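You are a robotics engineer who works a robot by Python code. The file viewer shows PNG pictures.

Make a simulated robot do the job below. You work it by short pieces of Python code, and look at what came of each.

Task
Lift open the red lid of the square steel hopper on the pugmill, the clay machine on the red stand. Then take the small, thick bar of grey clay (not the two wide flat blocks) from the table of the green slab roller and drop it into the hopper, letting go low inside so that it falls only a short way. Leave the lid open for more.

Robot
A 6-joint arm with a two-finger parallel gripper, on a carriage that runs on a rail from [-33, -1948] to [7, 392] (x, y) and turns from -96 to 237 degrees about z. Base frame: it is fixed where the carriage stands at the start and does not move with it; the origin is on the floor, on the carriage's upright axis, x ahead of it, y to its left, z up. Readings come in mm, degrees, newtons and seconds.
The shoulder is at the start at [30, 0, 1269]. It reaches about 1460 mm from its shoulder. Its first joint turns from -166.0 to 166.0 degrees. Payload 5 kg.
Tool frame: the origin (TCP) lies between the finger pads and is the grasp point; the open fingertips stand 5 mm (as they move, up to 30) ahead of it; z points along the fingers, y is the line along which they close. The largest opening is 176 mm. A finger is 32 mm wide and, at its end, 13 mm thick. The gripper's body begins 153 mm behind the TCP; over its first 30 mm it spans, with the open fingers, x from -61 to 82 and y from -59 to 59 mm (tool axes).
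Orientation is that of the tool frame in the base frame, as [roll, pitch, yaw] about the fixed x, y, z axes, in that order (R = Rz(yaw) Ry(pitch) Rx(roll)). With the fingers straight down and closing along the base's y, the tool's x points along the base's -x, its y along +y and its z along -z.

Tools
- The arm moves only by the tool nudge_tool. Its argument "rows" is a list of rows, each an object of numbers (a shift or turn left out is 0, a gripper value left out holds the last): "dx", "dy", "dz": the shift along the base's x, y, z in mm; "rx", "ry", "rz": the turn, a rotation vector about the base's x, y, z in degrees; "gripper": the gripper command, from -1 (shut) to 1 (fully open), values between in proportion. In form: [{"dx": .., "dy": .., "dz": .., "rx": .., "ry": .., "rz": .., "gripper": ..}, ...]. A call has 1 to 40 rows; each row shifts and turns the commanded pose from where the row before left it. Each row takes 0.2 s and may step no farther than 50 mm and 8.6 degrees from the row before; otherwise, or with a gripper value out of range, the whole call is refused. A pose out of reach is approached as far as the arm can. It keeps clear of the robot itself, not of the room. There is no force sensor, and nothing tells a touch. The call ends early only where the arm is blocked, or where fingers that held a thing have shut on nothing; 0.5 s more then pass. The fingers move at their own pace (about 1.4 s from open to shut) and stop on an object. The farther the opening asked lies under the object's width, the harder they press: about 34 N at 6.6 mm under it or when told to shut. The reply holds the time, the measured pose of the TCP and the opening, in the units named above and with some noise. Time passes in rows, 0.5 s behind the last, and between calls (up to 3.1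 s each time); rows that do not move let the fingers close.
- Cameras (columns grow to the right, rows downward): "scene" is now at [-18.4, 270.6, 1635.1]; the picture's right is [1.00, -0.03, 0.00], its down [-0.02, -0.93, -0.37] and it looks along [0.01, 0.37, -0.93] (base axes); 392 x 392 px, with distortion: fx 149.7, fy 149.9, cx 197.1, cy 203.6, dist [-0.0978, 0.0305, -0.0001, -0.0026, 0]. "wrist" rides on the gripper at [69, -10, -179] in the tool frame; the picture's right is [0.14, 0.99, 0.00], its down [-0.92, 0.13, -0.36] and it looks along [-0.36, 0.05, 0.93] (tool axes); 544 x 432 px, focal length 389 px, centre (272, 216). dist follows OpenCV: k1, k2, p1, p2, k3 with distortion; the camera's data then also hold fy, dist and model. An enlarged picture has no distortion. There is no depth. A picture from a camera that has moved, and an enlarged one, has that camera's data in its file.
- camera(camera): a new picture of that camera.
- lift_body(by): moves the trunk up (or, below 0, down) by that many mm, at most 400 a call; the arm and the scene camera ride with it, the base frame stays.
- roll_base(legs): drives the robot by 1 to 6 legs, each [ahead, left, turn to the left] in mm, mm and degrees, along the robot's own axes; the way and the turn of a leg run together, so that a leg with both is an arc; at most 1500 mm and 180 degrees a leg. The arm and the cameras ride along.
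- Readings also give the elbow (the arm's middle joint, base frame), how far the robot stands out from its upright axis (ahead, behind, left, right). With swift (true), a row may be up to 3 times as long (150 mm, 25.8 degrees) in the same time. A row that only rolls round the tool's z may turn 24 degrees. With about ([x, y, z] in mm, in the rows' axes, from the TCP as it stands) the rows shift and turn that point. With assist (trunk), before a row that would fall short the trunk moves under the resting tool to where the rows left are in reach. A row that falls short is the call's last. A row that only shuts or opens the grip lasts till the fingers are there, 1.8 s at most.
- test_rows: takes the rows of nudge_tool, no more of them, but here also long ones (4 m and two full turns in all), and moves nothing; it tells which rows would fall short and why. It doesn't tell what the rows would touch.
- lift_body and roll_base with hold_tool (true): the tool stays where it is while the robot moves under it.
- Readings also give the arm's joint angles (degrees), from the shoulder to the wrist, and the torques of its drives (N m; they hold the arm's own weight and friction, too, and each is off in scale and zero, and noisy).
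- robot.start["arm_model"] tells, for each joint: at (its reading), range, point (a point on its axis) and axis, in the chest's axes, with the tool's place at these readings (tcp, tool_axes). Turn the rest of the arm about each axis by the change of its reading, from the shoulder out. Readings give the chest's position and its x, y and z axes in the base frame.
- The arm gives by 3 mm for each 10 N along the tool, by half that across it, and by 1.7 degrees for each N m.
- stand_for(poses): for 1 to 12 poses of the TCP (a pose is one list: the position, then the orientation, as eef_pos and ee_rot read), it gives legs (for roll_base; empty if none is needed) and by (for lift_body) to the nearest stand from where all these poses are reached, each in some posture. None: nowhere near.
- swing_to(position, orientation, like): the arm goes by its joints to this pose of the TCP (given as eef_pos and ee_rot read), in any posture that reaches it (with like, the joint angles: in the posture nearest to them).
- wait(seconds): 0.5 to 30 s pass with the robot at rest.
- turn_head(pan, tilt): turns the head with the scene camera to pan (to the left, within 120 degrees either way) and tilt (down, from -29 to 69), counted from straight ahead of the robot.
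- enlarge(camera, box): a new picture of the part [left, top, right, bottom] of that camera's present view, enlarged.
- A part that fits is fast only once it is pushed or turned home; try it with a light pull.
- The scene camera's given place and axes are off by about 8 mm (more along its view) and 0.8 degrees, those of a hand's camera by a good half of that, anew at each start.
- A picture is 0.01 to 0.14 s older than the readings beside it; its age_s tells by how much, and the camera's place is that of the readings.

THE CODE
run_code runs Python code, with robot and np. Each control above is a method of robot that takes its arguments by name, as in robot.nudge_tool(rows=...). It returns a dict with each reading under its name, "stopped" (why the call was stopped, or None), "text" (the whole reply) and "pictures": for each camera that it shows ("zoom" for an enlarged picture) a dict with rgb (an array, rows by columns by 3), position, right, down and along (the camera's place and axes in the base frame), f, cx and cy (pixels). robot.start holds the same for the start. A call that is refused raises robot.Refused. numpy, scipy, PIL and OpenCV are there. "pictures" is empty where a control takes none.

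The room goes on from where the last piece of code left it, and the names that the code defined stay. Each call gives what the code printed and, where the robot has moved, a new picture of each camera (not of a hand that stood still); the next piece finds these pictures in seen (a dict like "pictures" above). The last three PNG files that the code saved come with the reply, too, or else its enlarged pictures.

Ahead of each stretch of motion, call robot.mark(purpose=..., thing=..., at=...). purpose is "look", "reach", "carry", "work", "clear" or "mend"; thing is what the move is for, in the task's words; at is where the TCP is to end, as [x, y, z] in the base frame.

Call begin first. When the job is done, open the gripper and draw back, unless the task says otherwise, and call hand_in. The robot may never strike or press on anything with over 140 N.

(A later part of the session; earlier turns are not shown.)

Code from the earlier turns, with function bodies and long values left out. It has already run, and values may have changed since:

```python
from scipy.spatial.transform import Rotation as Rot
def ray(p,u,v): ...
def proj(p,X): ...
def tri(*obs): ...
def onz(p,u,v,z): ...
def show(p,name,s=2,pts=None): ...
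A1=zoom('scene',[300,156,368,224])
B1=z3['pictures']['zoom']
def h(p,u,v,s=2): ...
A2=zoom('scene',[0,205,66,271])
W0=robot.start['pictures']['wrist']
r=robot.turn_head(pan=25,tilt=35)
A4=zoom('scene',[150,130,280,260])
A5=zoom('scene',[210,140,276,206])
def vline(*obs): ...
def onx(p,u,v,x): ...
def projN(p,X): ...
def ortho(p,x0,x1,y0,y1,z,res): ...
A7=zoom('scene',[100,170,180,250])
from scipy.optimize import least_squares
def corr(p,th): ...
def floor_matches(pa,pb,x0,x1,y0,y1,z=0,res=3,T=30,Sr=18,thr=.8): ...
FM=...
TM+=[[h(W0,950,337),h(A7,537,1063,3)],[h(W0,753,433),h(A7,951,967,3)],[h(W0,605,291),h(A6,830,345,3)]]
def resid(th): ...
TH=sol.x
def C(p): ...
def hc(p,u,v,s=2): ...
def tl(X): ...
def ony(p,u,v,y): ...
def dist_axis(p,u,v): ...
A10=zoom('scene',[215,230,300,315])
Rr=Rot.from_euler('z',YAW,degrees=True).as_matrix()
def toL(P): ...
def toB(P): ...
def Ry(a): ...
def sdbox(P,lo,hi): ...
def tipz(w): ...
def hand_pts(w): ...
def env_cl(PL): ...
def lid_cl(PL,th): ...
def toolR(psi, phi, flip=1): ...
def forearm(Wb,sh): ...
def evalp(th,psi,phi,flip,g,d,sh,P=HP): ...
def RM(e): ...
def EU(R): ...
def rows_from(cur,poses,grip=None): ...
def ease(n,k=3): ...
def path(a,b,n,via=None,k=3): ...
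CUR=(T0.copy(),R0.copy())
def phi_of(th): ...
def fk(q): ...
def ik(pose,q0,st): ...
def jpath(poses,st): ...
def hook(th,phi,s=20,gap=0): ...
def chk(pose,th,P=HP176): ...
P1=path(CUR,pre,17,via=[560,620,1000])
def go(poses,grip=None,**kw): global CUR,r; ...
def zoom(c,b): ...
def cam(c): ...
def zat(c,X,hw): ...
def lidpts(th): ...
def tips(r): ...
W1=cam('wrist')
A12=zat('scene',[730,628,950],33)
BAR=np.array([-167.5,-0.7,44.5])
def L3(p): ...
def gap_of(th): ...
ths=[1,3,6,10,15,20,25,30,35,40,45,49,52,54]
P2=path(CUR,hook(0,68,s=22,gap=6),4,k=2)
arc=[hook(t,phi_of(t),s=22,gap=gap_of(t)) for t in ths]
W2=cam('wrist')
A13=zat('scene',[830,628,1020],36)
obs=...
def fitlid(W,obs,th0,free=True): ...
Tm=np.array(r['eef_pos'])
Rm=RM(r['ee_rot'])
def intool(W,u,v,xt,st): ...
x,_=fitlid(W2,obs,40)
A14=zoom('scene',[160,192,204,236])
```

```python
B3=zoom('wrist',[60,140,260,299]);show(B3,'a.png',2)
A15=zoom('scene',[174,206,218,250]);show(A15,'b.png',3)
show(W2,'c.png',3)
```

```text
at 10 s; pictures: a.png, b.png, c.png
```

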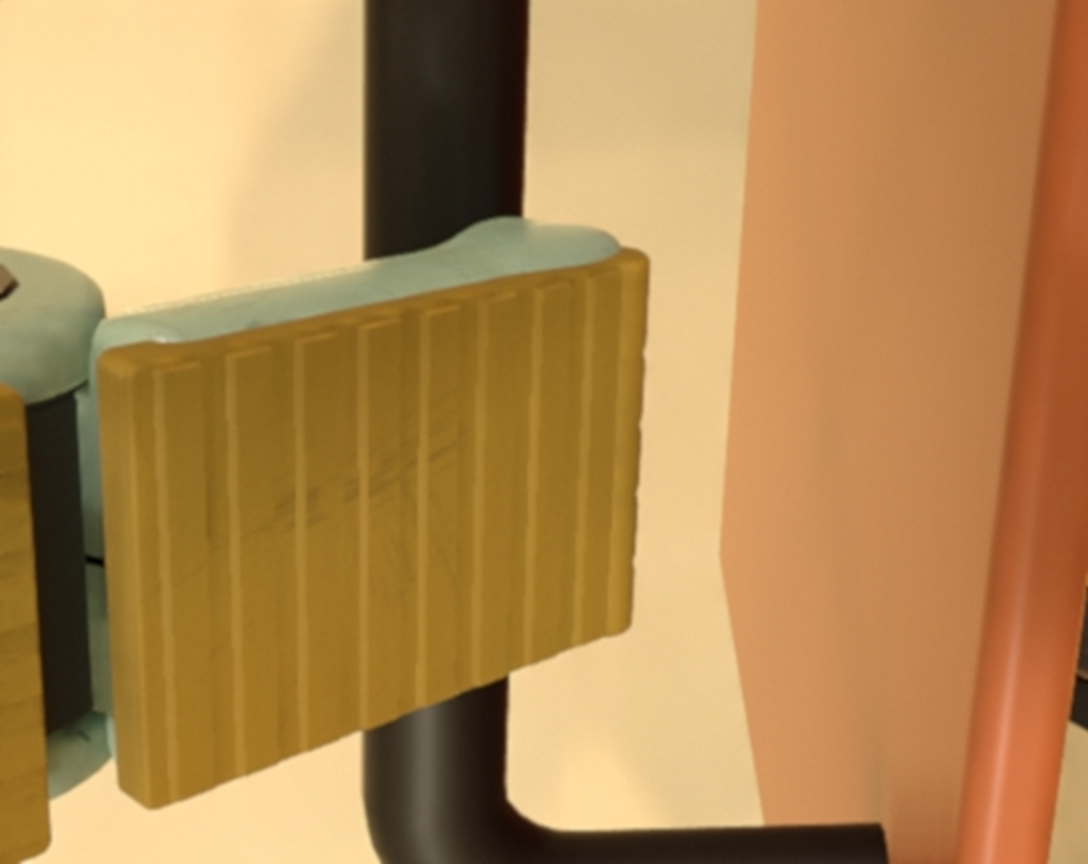

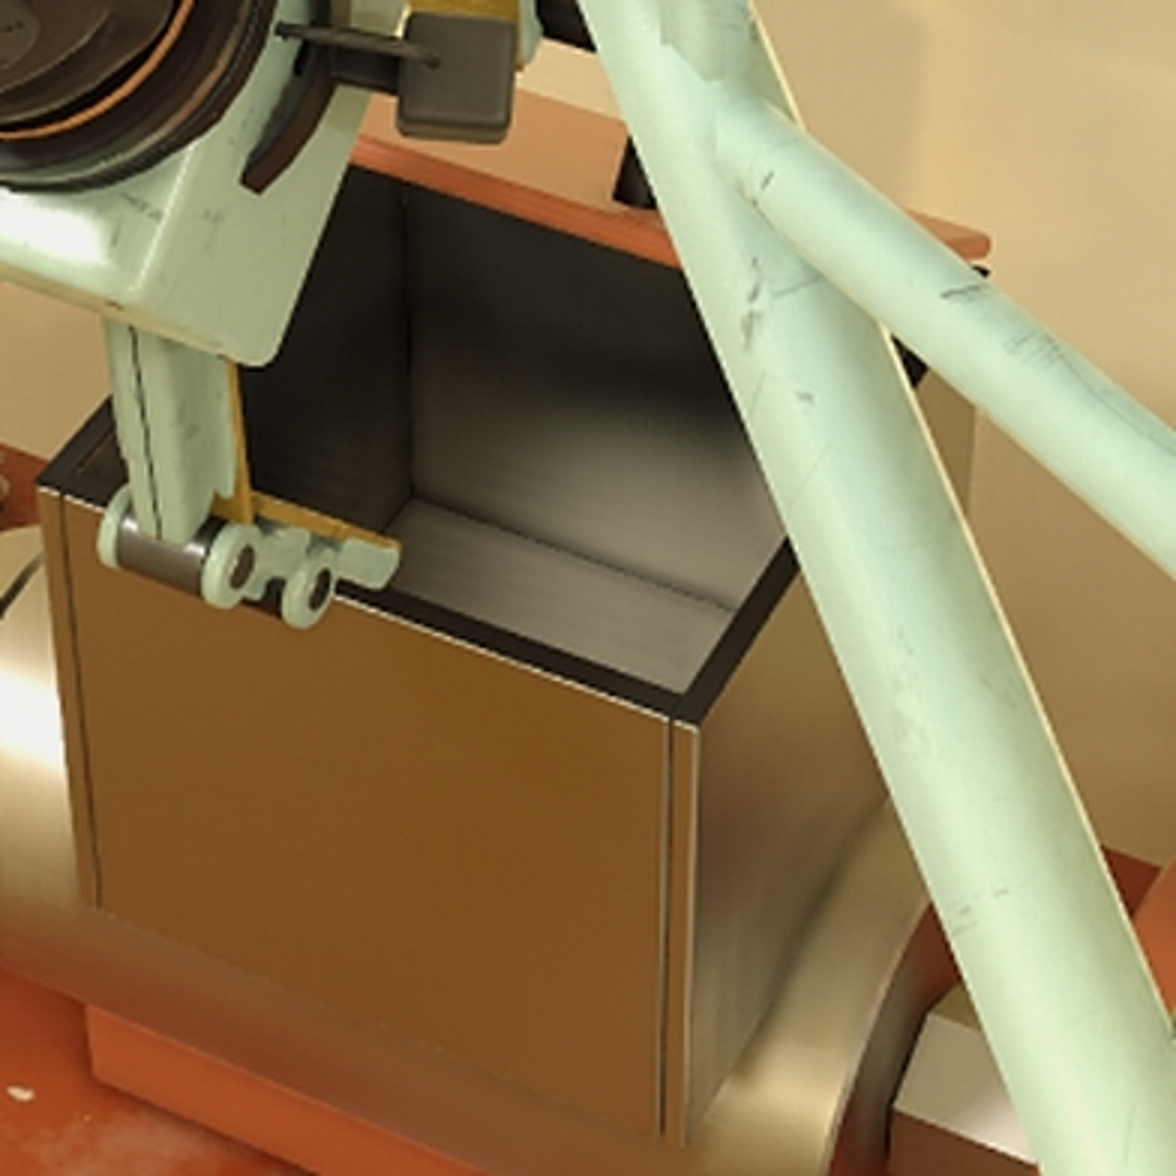

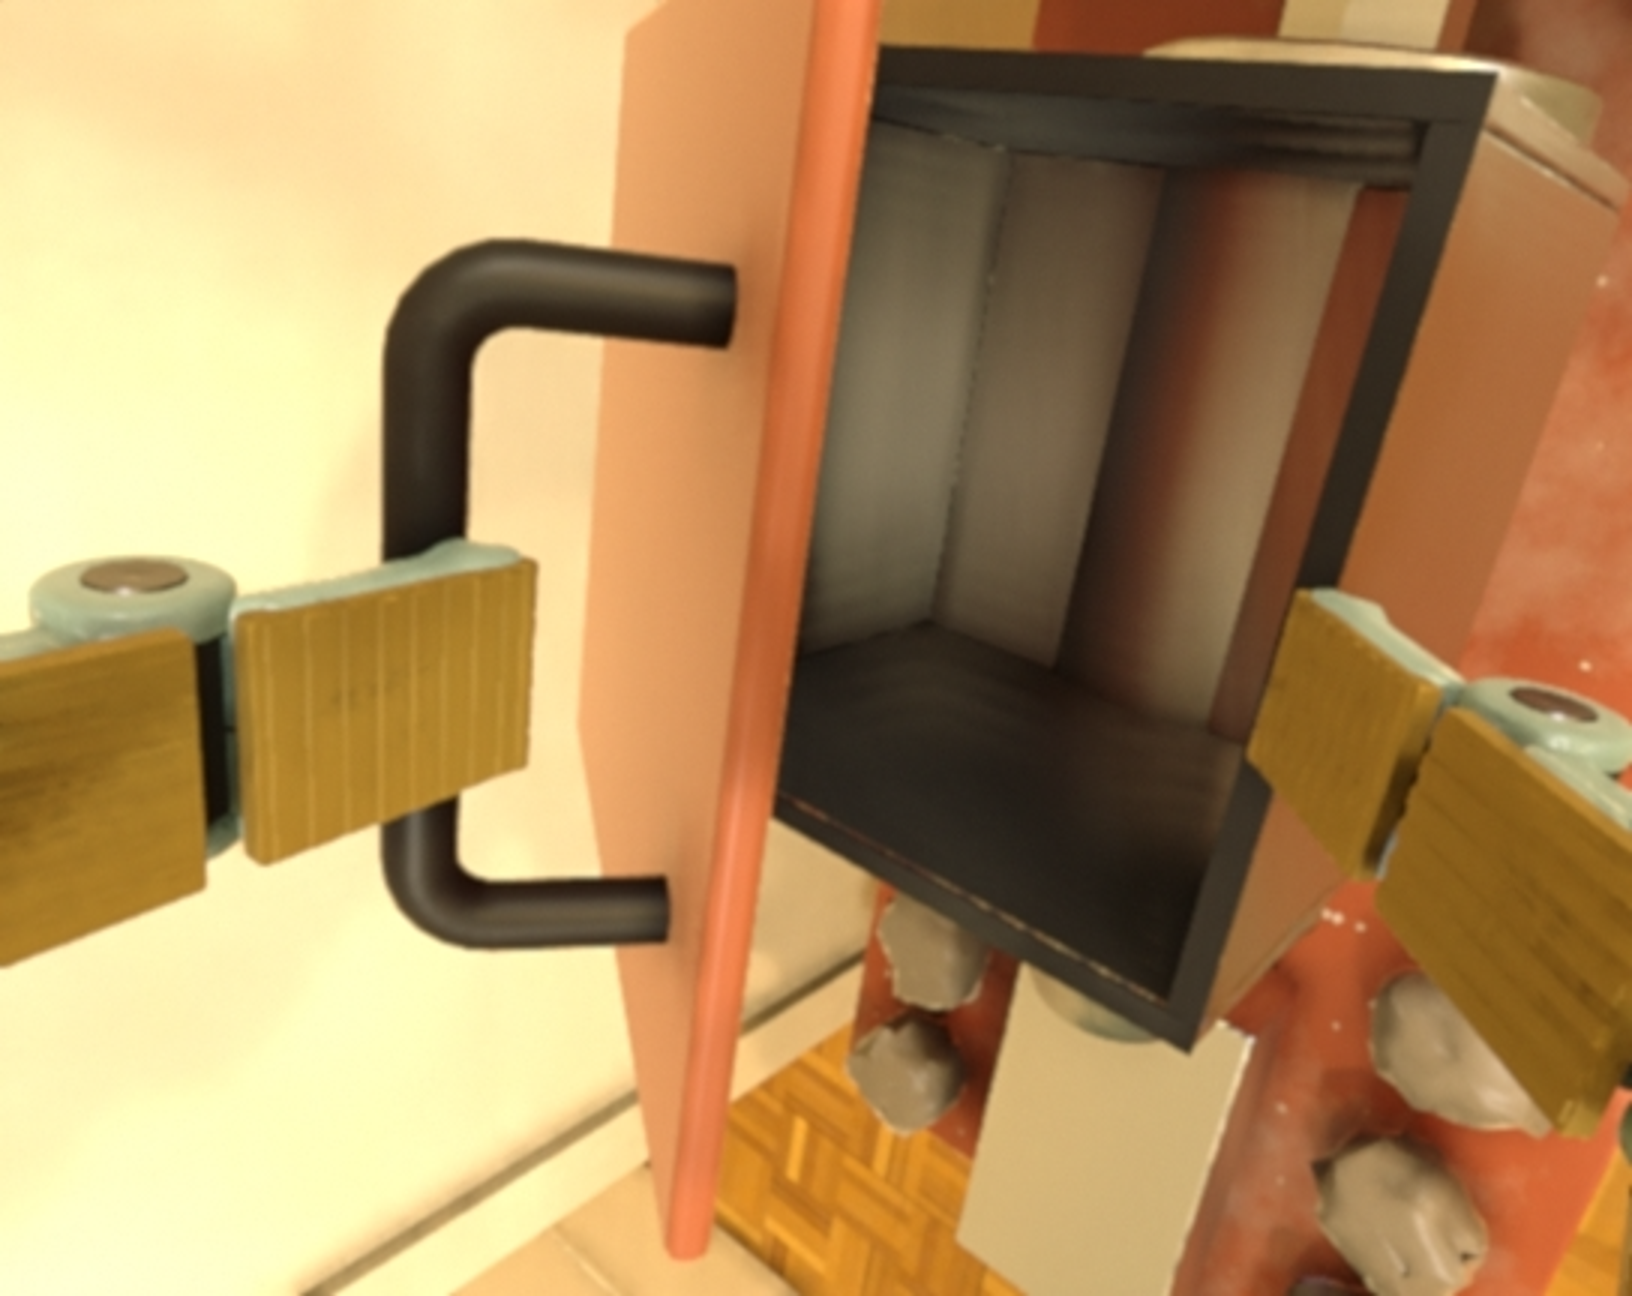

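```python
TM2={'f-':TM[0],'f+':TM[1]+[h(W1,317,622)],'b+':TM[2]+[h(W1,272,415)],'b-':TM[3]+[h(W1,274,18)],'foot-':TM[4]+[h(W1,316,159)],'foot+':TM[5]+[h(W1,309,459)],
'a':TM[6],'b':TM[7]+[h(W1,769,759)],'c':TM[8]+[h(W1,912,602)][:0],
'rim-':[h(W2,1496,72,3),h(A15,697,727,3)],'rim+':[h(W2,1191,1053,3),h(A15,38,485,3),h(W1,348,622)],'rimin-':[h(W2,1430,108,3),h(A15,683,695,3)],
'seam bot-':[h(W1,868,98),h(A15,662,1135,3),h(B1,353,108),h(A1,104,628),h(W2,1619,207,3)],'seam bot+':[h(W1,745,562),h(A15,100,908,3),h(B1,775,170),h(A1,23,363)],
'seam top-':[h(W1,381,6),h(A15,671,718,3)],'seam top+':[h(W1,350,606),h(A15,59,492,3)],
'in back+':[h(W2,930,622,3),h(A15,414,498,3)],
'o foot-':[h(W2,732,307,3),h(A15,637,203,3)],'o b-':[h(W2,627,33,3),h(A15,988,237,3)]}
FT=[((181,312),(16,-88)),((185,435),(-16,-88)),((900,408),(16,88)),((866,518),(-16,88))]
def resid(th):
    r_=list(th[:3]/.5)+list(th[3:6]/np.array([5,5,8]))+list(th[6:9]/.3)+list(th[9:12]/np.array([3,3,5]))
    for m in FM:
        a,b=[onz(corr(o[0],th),o[1],o[2],0) for o in m];r_+=list((a-b)[:2]/10)
    for m in TM2.values():
        ob=[(corr(o[0],th),o[1],o[2]) for o in m];X,_=tri(*ob)
        for o in ob:
            oo,d=ray(*o);r_+=list(np.cross(X-oo,d)/.8)
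    return np.array(r_)
sol=least_squares(resid,TH,loss='soft_l1');TH=sol.x;print(TH,np.sqrt(np.mean(sol.fun**2)),np.sqrt(np.diag(np.linalg.inv(sol.jac.T@sol.jac))))
PT={}
for k,m in TM2.items():
    PT[k],e=tri(*[(C(o[0]),o[1],o[2]) for o in m]);print(k,PT[k],toL(PT[k]),e)
ob=[('foot-',W2,732,307),('foot+',W2,666,909),('f+',W2,668,1255),('b-',W2,627,33),('b+',W2,578,725),('foot-',A15,637,203),('b-',A15,988,237)]
def f(x):
    hh=np.array([x[1],0,x[2]]);o=[]
    for k,W,u,v in ob:
        X=toB(hh+Ry(x[0])@(toL(PT[k])-hh));oo,d=ray(*hc(W,u,v,3));o+=list(np.cross(X-oo,d))
    return np.array(o)
s_=least_squares(f,[34,0,0]);print(s_.x,np.abs(s_.fun).max(),np.sqrt(np.diag(np.linalg.inv(s_.jac.T@s_.jac))))
for uv in [(930,622),(1055,668),(1208,733)]: print('floor',ony(*hc(W2,*uv,3),PT['in back+'][1]+1))
for n,(u,v,x) in {'tip near':(357,373,16),'tip far':(352,511,-16),'pad1 top near':(172,408,16),'pad1 top far':(178,575,-16),'B tip near':(864,396,16),'B tip far':(831,505,-16)}.items(): print(n,intool(W2,u,v,x,r))
for uv,(x,y) in FT: print('free',intool(W0,*uv,x,robot.start))
```

```text
[-0.68  0.07 -0.6  -6.8   1.07  1.94 -0.04  0.11  0.39  0.55  3.16 -1.3 ] 0.4215753845270611 [0.07 0.09 0.04 1.83 1.34 1.22 0.1  0.1  0.1  1.21 1.09 1.27]
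f- [709.15 531.76 938.8 ] [-193.25  -97.96    2.8 ] [0.6, 0.8, 1.3]
f+ [711.61 727.92 939.33] [-194.04   98.22    3.33] [0.2, 0.5, 0.6, 0.3]
b+ [910.28 725.99 939.01] [ 4.63 99.58  3.01] [0.4, 0.2, 0.9, 0.8]
b- [906.77 528.51 938.89] [  4.4  -97.93   2.89] [0.7, 0.5, 0.8, 0.6]
foot- [739.83 580.28 939.88] [-163.38  -48.94    3.88] [0.3, 0.6, 0.6, 0.3]
foot+ [741.33 680.57 939.86] [-163.54   51.37    3.86] [0.1, 0.3, 0.4, 0.2]
a [ 621.18 1129.38  600.37] [-291.12  498.12 -335.63] [0.2, 0.2]
b [753.54 893.6  670.26] [-154.86  264.57 -265.74] [0.8, 1.1, 1.2]
c [619.46 698.37 605.77] [-285.69   67.14 -330.23] [0.6, 0.6]
rim- [708.36 530.35 932.38] [-194.02  -99.38   -3.62] [0.3, 0.3]
rim+ [713.25 730.53 929.17] [-192.44  100.86   -6.83] [0.5, 0.4, 0.2]
rimin- [715.77 536.9  934.36] [-186.72  -92.71   -1.64] [1.1, 1.1]
seam bot- [709.92 538.   761.89] [-192.58  -91.71 -174.11] [1.6, 0.7, 0.1, 0.5, 1.8]
seam bot+ [714.59 724.45 759.72] [-191.01   94.79 -176.28] [0.9, 0.8, 0.4, 0.6]
seam top- [712.13 539.4  927.48] [-190.4   -90.27   -8.52] [0.2, 0.2]
seam top+ [714.18 724.31 928.36] [-191.42   94.65   -7.64] [0.3, 0.3]
in back+ [907.15 719.77 761.87] [   1.6    93.31 -174.13] [0.1, 0.1]
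o foot- [ 771.23  578.56 1039.94] [-131.96  -50.13  103.94] [0.5, 0.5]
o b- [906.56 528.18 946.09] [  4.19 -98.27  10.09] [0.4, 0.4]
[34.21 12.08 -3.1 ] 1.5151946189350127 [0.25 1.13 1.43]
floor [908.98 720.77 759.04]
floor [847.68 720.77 758.82]
floor [780.07 720.77 766.72]
tip near [ 16.   -40.67 -26.  ]
tip far [-16.   -40.28 -26.28]
pad1 top near [ 16.   -64.97 -56.83]
pad1 top far [-16.   -64.63 -58.05]
B tip near [16.   80.43  6.12]
B tip far [-16.    81.24   8.24]
free [ 16.   -86.95  -1.33]
free [-16.   -87.75   0.23]
free [16.   85.86 -5.12]
free [-16.    88.35  -0.89]
at 10 s; pictures: none, as the robot has not moved
```

```python
HG=np.array([916.1,626.8,933.]);BAR=np.array([-175.5,0.7,47.5])
ENV={'shelf':([4,-345,376],[200,470,420]),'wall':([178,-900,-936],[400,520,1500]),'duct':([156,-420,170],[200,500,205]),
'pillar':([-12,-880,-936],[200,-418,1500]),'panel':([-82,-880,190],[10,-440,540]),'motor':([-312,-380,-400],[20,-100,-100]),
'hfront':([-205,-100,-200],[-196,100,-2]),'hback':([-13,-100,-200],[-5,100,-2]),'h-':([-205,-100,-200],[-5,-91,-2]),'h+':([-205,92,-200],[-5,101,-2]),'hfloor':([-205,-100,-300],[-5,100,-171])}
def lid_cl(PL,th): return sdbox(PL@Ry(th),[-206,-99,-1],[-7,99,7]).min()
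def lidpts(th):
    P=[[-206,-98.5,7],[-206,98.5,7],[-7,98.5,7],[-7,-98.5,7],BAR,BAR+[0,35,0],BAR-[0,35,0],BAR+[0,50,-41],BAR+[0,-50,-41]]
    return toB(np.array(P,float)@Ry(th).T)
def Kt(w): return np.array([0,-(w/2+16.5),tipz(w)-97])
K0=toL(CUR[0]+CUR[1]@Kt(176));phi0=phi_of(54);Km=toL(Tm+Rm@Kt(168));b0=Ry(34.2)@BAR
print('K cmd',K0,'K meas',Km,'phi',phi0,'KB',np.linalg.norm((Km-b0)[[0,2]]),'K in lid',K0@Ry(34.2),Km@Ry(34.2),'bar in tool',Rm.T@(toB(b0)-Tm))
def poseK(K,phi,w):
    R=toolR(0,phi,-1);return toB(K-R@Kt(w)),Rr@R
def poseB(th,rho,rB,w,off=0):
    R=toolR(0,rho-th,-1);return toB(Ry(th)@np.array([-206+rB,0,-1-off])-R@np.array([0,w/2,tipz(w)])),Rr@R
ws=[176,170,163,155,146,136,125,113,101,89];phs=[42,44,46,48,50,51.5,53,54,54.5,55]
PT_=[poseK(K0,p,w) for p,w in zip(phs,ws)]
print([chk(p,34.2,hand_pts(w)[len(hand_pts(w))*0:]) for p,w in zip(PT_,ws)])
bt=toL(PT_[-1][0]+PT_[-1][1]@np.array([0,ws[-1]/2,tipz(ws[-1])]))@Ry(34.2);print('B tip in lid',bt)
for th,rho,rB,w in [(36,90,66,77),(39,90,59,65),(42,90,53,53),(45,90,48,42),(48,90,45,34),(51,91,42,28),(60,100,36,28),(70,108,32,29),(80,116,30,30),(90,123,30,30),(100,130,30,30),(105,135,28,30),(110,142,27,30)]:
    p=poseB(th,rho,rB,w);K=toL(p[0]+p[1]@Kt(w));hp=hand_pts(w)
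    print(th,p[0],'KB',np.linalg.norm(K-Ry(th)@BAR).round(),chk(p,th,hp),'A',chk(p,th,hp[hp[:,1]<0])[0])
print(PT_[-1][0])
```

```text
K cmd [-124.58   -1.2   218.47] K meas [-132.29    1.68  218.1 ] phi 39.8 KB 81.35723050186903 K in lid [-225.84   -1.2   110.67] [-232.      1.68  106.03] bar in tool [  0.55 -58.34 -18.36]
[(64, 'hfront', 13), (67, 'hfront', 12), (70, 'hfront', 16), (63, 'hfront', 26), (53, 'hfront', 37), (42, 'hfront', 47), (30, 'hfront', 57), (18, 'hfront', 67), (6, 'hfront', 79), (-3, 'hfront', 91)]
B tip in lid [-130.32   -1.2     3.83]
36 [ 801.98  628.69 1062.28] KB 76.0 (0, 'hfront', 94) A 68
39 [ 799.27  628.74 1068.15] KB 76.0 (0, 'hfront', 106) A 56
42 [ 797.93  628.76 1073.73] KB 77.0 (0, 'hfront', 118) A 44
45 [ 798.2   628.76 1079.2 ] KB 80.0 (0, 'hfront', 127) A 33
48 [ 801.28  628.7  1084.45] KB 83.0 (0, 'h-', 135) A 25
51 [ 804.87  628.64 1090.26] KB 86.0 (0, 'h-', 141) A 19
60 [ 822.99  628.34 1110.16] KB 100.0 (0, 'shelf', 155) A 14
70 [ 849.81  627.9  1127.2 ] KB 111.0 (0, 'shelf', 119) A 11
80 [ 880.16  627.4  1137.73] KB 119.0 (0, 'shelf', 82) A 9
90 [ 912.36  626.86 1140.76] KB 124.0 (0, 'shelf', 42) A 7
100 [ 944.6   626.33 1138.36] KB 129.0 (0, 'shelf', 8) A 4
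105 [ 960.12  626.07 1137.05] KB 134.0 (0, 'shelf', -4) A 5
110 [ 974.19  625.84 1133.35] KB 139.0 (0, 'shelf', -5) A 4
[ 813.55  627.3  1061.57]
at 10 s; pictures: none, as the robot has not moved
```

```python
def G(w): return float(np.clip(w/88-1,-1,1))
ws=[176,170,163,155,146,136,125,113,101];phs=[41.5,43.5,45.5,47,48.5,49.5,50.3,50.8,51]
U=[(35,86,66,89),(37,88,63,77),(40,90,59,65),(43,90,54,53),(46,90,49,42),(49,90,45,33),(52,91,42,26),(55,93,41,26),(57,95,40,26)]
PP=[poseK(K0,p,w) for p,w in zip(phs,ws)]+[poseB(*u) for u in U];wl=ws+[u[3] for u in U]
print(np.array([p[0] for p in PP]).round()[:,[0,2]].tolist(),[chk(p,34.2,hand_pts(w))[1:] for p,w in zip(PP[:4],wl)])
robot.mark(purpose='work',thing='red lid of the hopper',at=L3(PP[-1][0]))
go(PP,[G(w) for w in wl[1:]+wl[-1:]]);r3=r
W3=cam('wrist');A16=zat('scene',[850,628,1050],36)
show(C(W3),'a.png',2,list(lidpts(57))+tips(r));show(C(A16),'b.png',2,list(lidpts(57))+tips(r))
```

```text
[[774.0, 1014.0], [779.0, 1017.0], [784.0, 1021.0], [788.0, 1026.0], [792.0, 1031.0], [796.0, 1037.0], [799.0, 1043.0], [802.0, 1049.0], [805.0, 1055.0], [808.0, 1064.0], [804.0, 1066.0], [802.0, 1070.0], [801.0, 1075.0], [801.0, 1081.0], [804.0, 1086.0], [807.0, 1091.0], [814.0, 1098.0], [818.0, 1102.0]] [('hfront', 14), ('hfront', 12), ('hfront', 16), ('hfront', 25)]
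stopped stopped in row 18: the held thing left the tool; the commanded pose is now the measured one | pos [816.0, 629.6, 1102.9] rot [-142.2, 0.2, -91.0] w 26.0 | err [-1.98  1.17  1.3 ] [ 0.2   0.2  -0.05]
q [-47.3, 47.0, 0.0, 90.1, -62.4, 30.9, 10.2] tq [0.63, -75.7, 0.08, -18.39, -2.03, -0.2, 0.19]
at 15 s; pictures: scene, wrist, a.png, b.png
```

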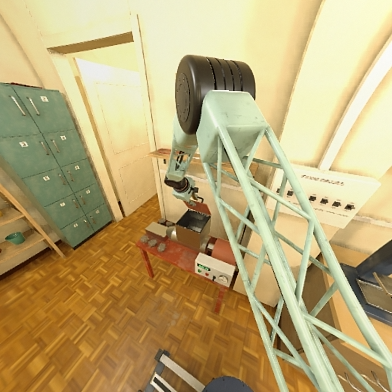

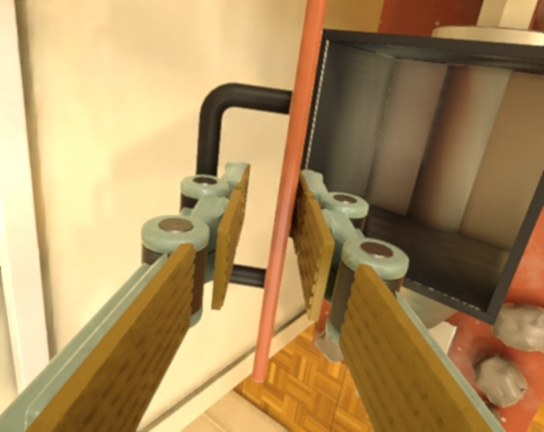

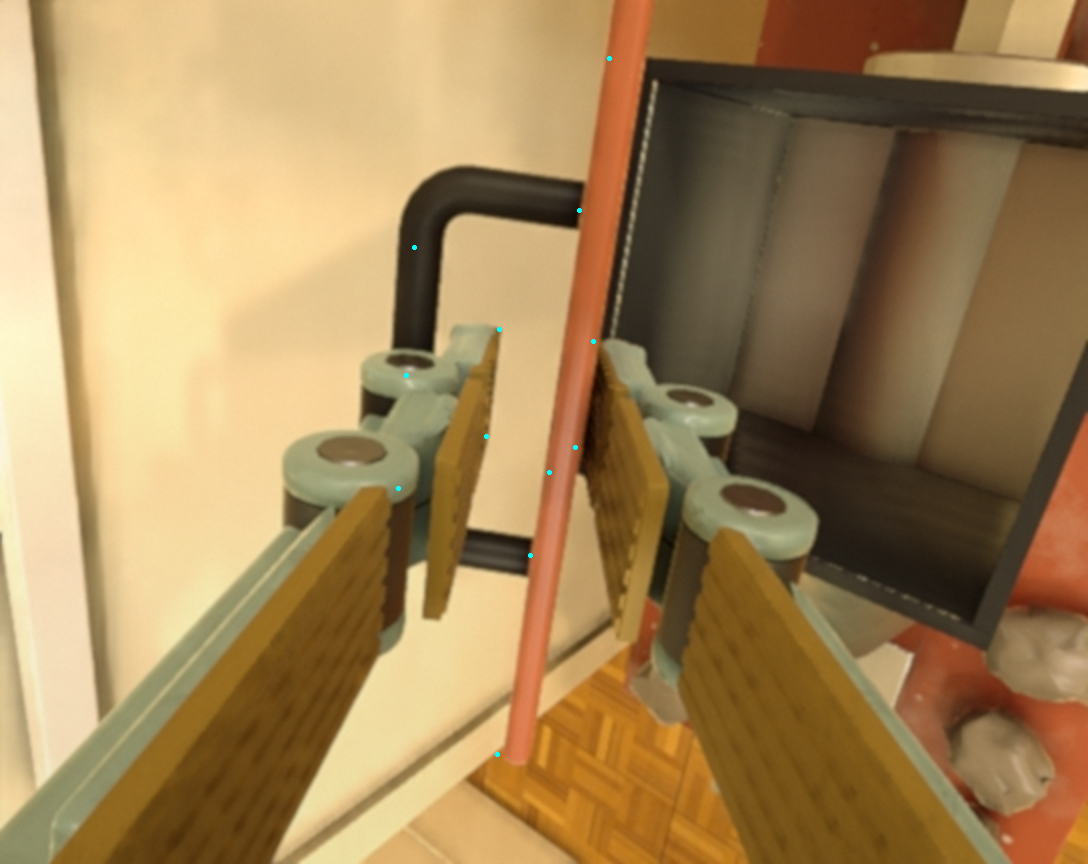

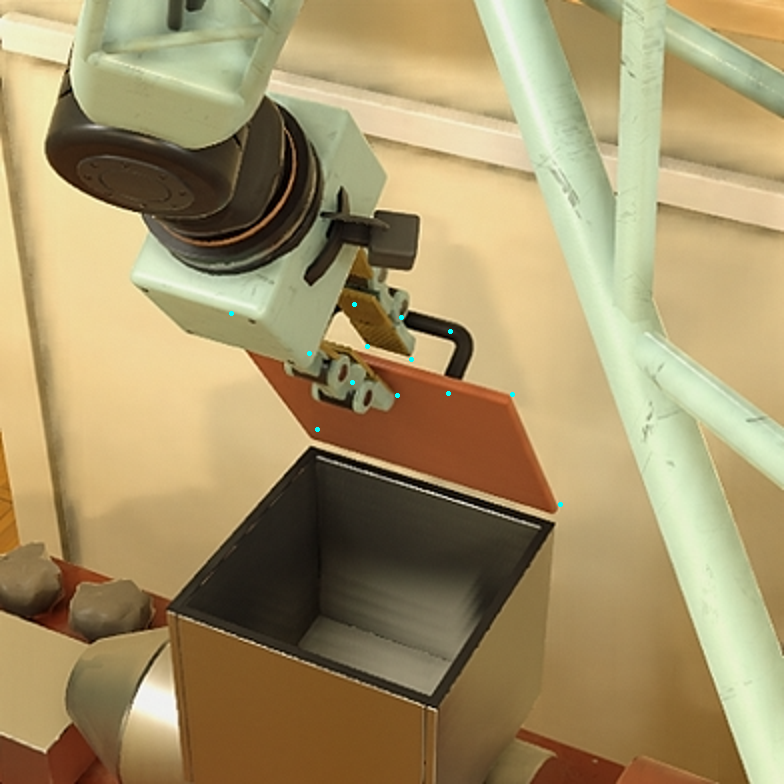

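```python
print('duct end',tri(hc(W1,54,772),hc(A7,893,52,3)))
print('baseboard',onz(*hc(A10,180,388),0),'cable',vline(hc(W0,210,630),hc(W0,60,862),hc(A4,917,595,3),hc(A4,797,1025,3)))
for xw in (1090,1100):
    b=onx(*hc(A5,565,296),xw);f=onz(*hc(A5,522,406),b[2]);zu=onx(*hc(A5,513,438),f[0])[2];print(xw,f,zu,onz(*hc(A4,52,262,3),zu))
def rho_of(t): return np.interp(t,[57,70,80,90,95,100,105,110],[95,105,114,125,131.5,139,148,157])
def w_of(t):
    g=np.radians(rho_of(t)-90);return max(26,38*np.sin(g)+8*np.cos(g)+8)
for th in [60,65,70,75,80,85,90,95,100,105,110]:
    w=w_of(th);p=poseB(th,rho_of(th),38,w);hp=hand_pts(w);PL=toL(p[0]+hp@p[1].T)
    W=toL(p[0]-333*p[1][:,2]);E=toL(forearm(toB(W),np.array([0,0,1269.])));F=W+np.linspace(0,1,12)[:,None]*(E-W)
    print(th,round(w),p[0],chk(p,th,hp),'A',chk(p,th,hp[hp[:,1]<0])[0],'bar',(np.linalg.norm((PL-Ry(th)@BAR)[:,[0,2]],axis=1).min()-5.5).round(),'arm',(sdbox(F,*ENV['shelf'])-np.r_[62,np.full(11,85)]).min().round())
```

```text
duct end (array([1101.28, 1124.39, 1101.48]), [1.8, 1.8])
baseboard [1086.33  220.66    0.  ] cable [1080.98  267.26]
1090 [ 919.32  287.73 1332.35] 1314.8638224552308 [ 929.37 1009.81 1314.86]
1100 [ 927.65  288.03 1328.96] 1311.301262962667 [ 937.8  1017.15 1311.3 ]
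60 26 [ 824.72  628.32 1108.  ] (0, 'shelf', 147) A 13 bar 5.0 arm 236.0
65 26 [ 838.29  628.09 1114.97] (0, 'shelf', 129) A 10 bar 5.0 arm 218.0
70 26 [ 852.4   627.86 1120.78] (0, 'shelf', 111) A 8 bar 6.0 arm 200.0
75 28 [ 867.43  627.61 1126.08] (0, 'shelf', 93) A 8 bar 6.0 arm 184.0
80 31 [ 882.94  627.35 1130.24] (0, 'shelf', 76) A 8 bar 8.0 arm 168.0
85 34 [ 898.27  627.1  1133.19] (0, 'shelf', 62) A 8 bar 12.0 arm 155.0
90 36 [ 913.63  626.84 1134.78] (0, 'shelf', 48) A 8 bar 16.0 arm 143.0
95 39 [ 928.45  626.6  1135.13] (0, 'shelf', 38) A 8 bar 21.0 arm 134.0
100 42 [ 942.48  626.36 1134.17] (0, 'shelf', 33) A 8 bar 26.0 arm 129.0
105 44 [ 955.2   626.15 1131.79] (0, 'shelf', 36) A 8 bar 34.0 arm 131.0
110 46 [ 967.21  625.95 1127.77] (0, 'shelf', 41) A 8 bar 41.0 arm 134.0
at 15 s; pictures: none, as the robot has not moved
```

```python
ths=[59,62,66,70,74,78,82,85.5,88.5,91,93]
wl=[26,26,26,29.5,29.5,33,33,36.5,36.5,40,40]
PP=[poseB(t,rho_of(t),38,w) for t,w in zip(ths,wl)]
robot.mark(purpose='work',thing='red lid of the hopper',at=L3(PP[-1][0]))
go(PP,[G(w) for w in wl]);r4=r
W4=cam('wrist');A17=zat('scene',[900,628,1100],40)
show(C(W4),'a.png',2,list(lidpts(93))+tips(r));show(C(A17),'b.png',2,list(lidpts(93))+tips(r))
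```

```text
stopped None | pos [922.9, 625.5, 1135.3] rot [-144.6, -0.2, -91.0] w 40.5 | err [-0.37 -1.18 -0.49] [-0.19  0.5  -0.05]
q [-42.0, 50.9, 0.0, 74.5, -43.3, 35.2, -15.2] tq [2.19, -80.62, -1.46, -23.2, -2.34, -1.47, 0.2]
at 18 s; pictures: scene, wrist, a.png, b.png
```

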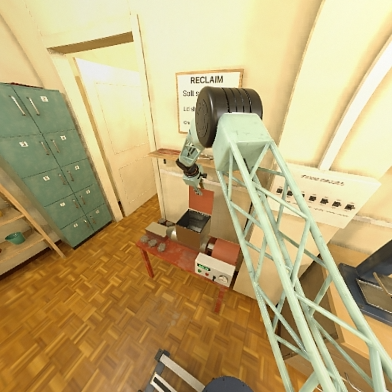

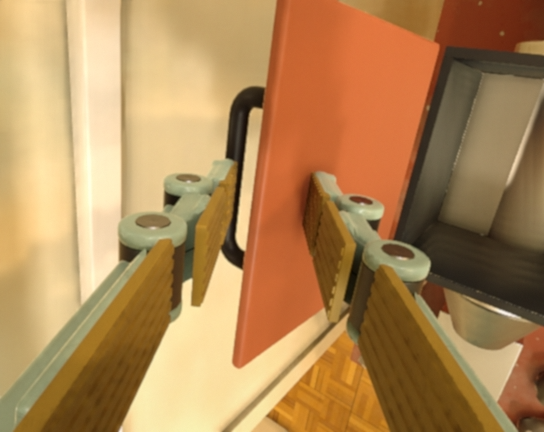

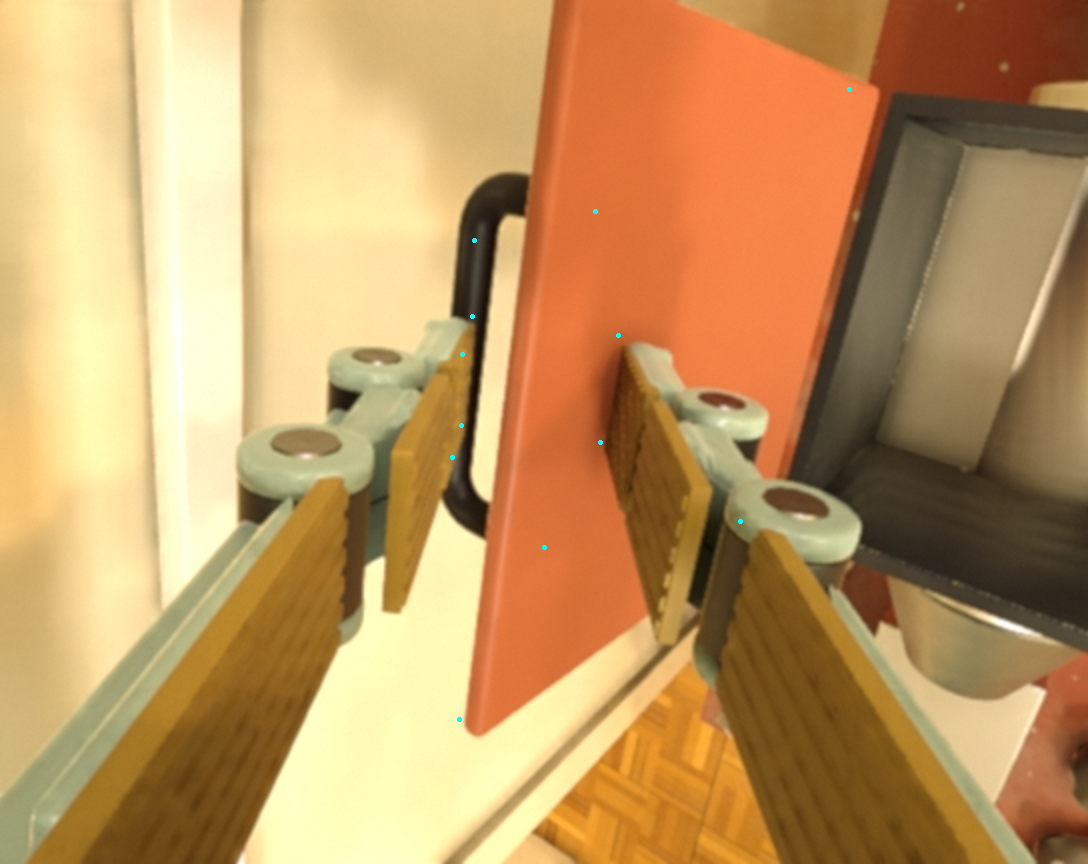

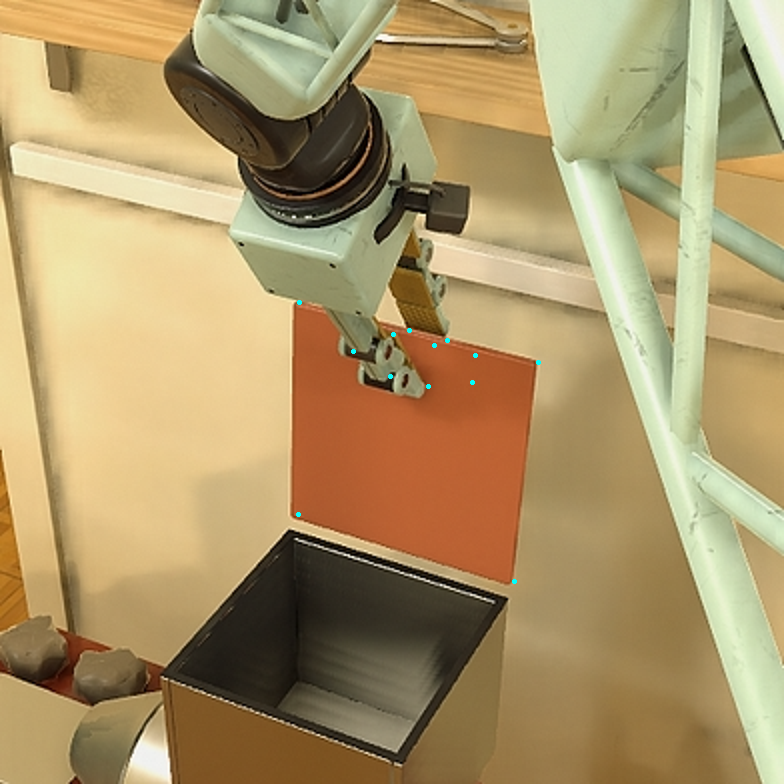

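```python
ths=[94.5,96.5,98.5,100,101]
wl=[40,40,43.5,43.5,43.5]
PP=[poseB(t,rho_of(t),39,w) for t,w in zip(ths,wl)]
robot.mark(purpose='work',thing='red lid of the hopper',at=L3(PP[-1][0]))
go(PP,[G(w) for w in wl]);r5=r
W5=cam('wrist');A18=zat('scene',[900,628,1100],40)
show(C(W5),'a.png',2,list(lidpts(101))+tips(r));show(C(A18),'b.png',2,list(lidpts(101))+tips(r))
```

```text
stopped None | pos [943.2, 626.2, 1134.4] rot [-140.6, -0.1, -91.0] w 43.9 | err [-2.04 -0.12  1.22] [-0.09  0.4  -0.05]
q [-41.9, 52.0, 0.0, 74.3, -51.2, 33.7, -8.4] tq [2.65, -80.9, -0.64, -23.5, -2.26, -1.16, -0.02]
at 19 s; pictures: scene, wrist, a.png, b.png
```

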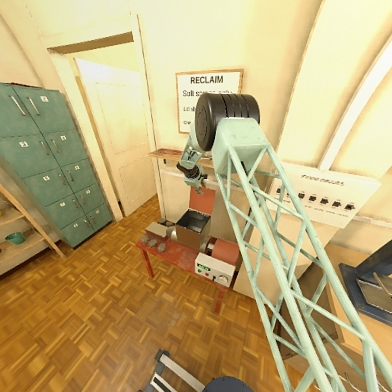

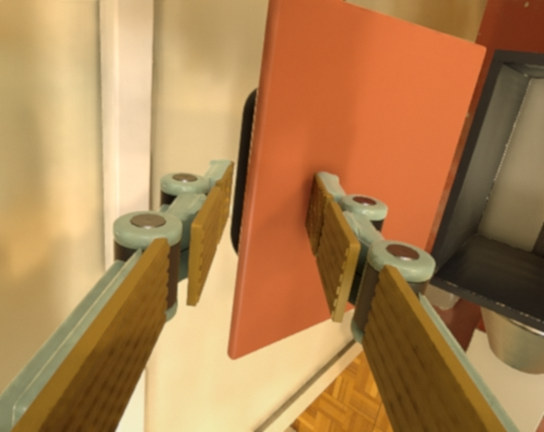

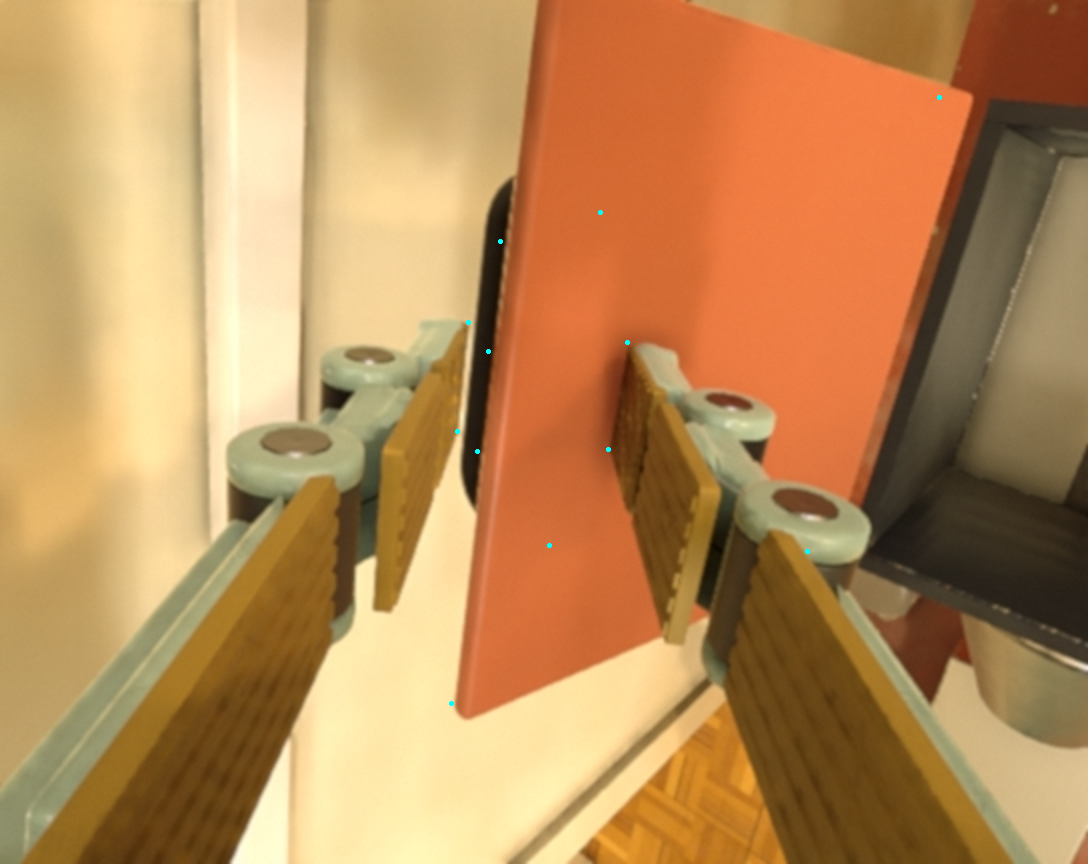

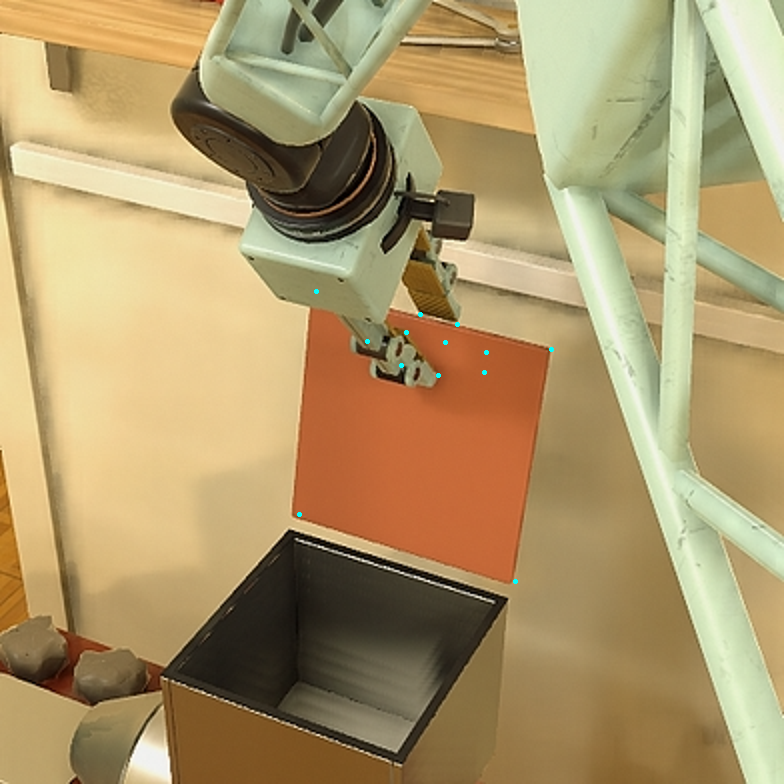

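```python
robot.mark(purpose='look',thing='small, thick bar of grey clay',at=L3(CUR[0]))
rr=robot.turn_head(pan=120,tilt=35)
S2=cam('scene');print(S2['position']);show(S2,'a.png',3)
X=onz(*hc(A2,90,360),880);print(X)
A19=zat('scene',X,30);show(A19,'b.png',2)
A20=zat('scene',X+[100,0,0],85);show(A20,'c.png',3)
```

```text
[ -68.4  293.7 1681.8]
[-1014.93   398.25   880.  ]
at 21 s; pictures: scene, wrist, a.png, b.png, c.png
```

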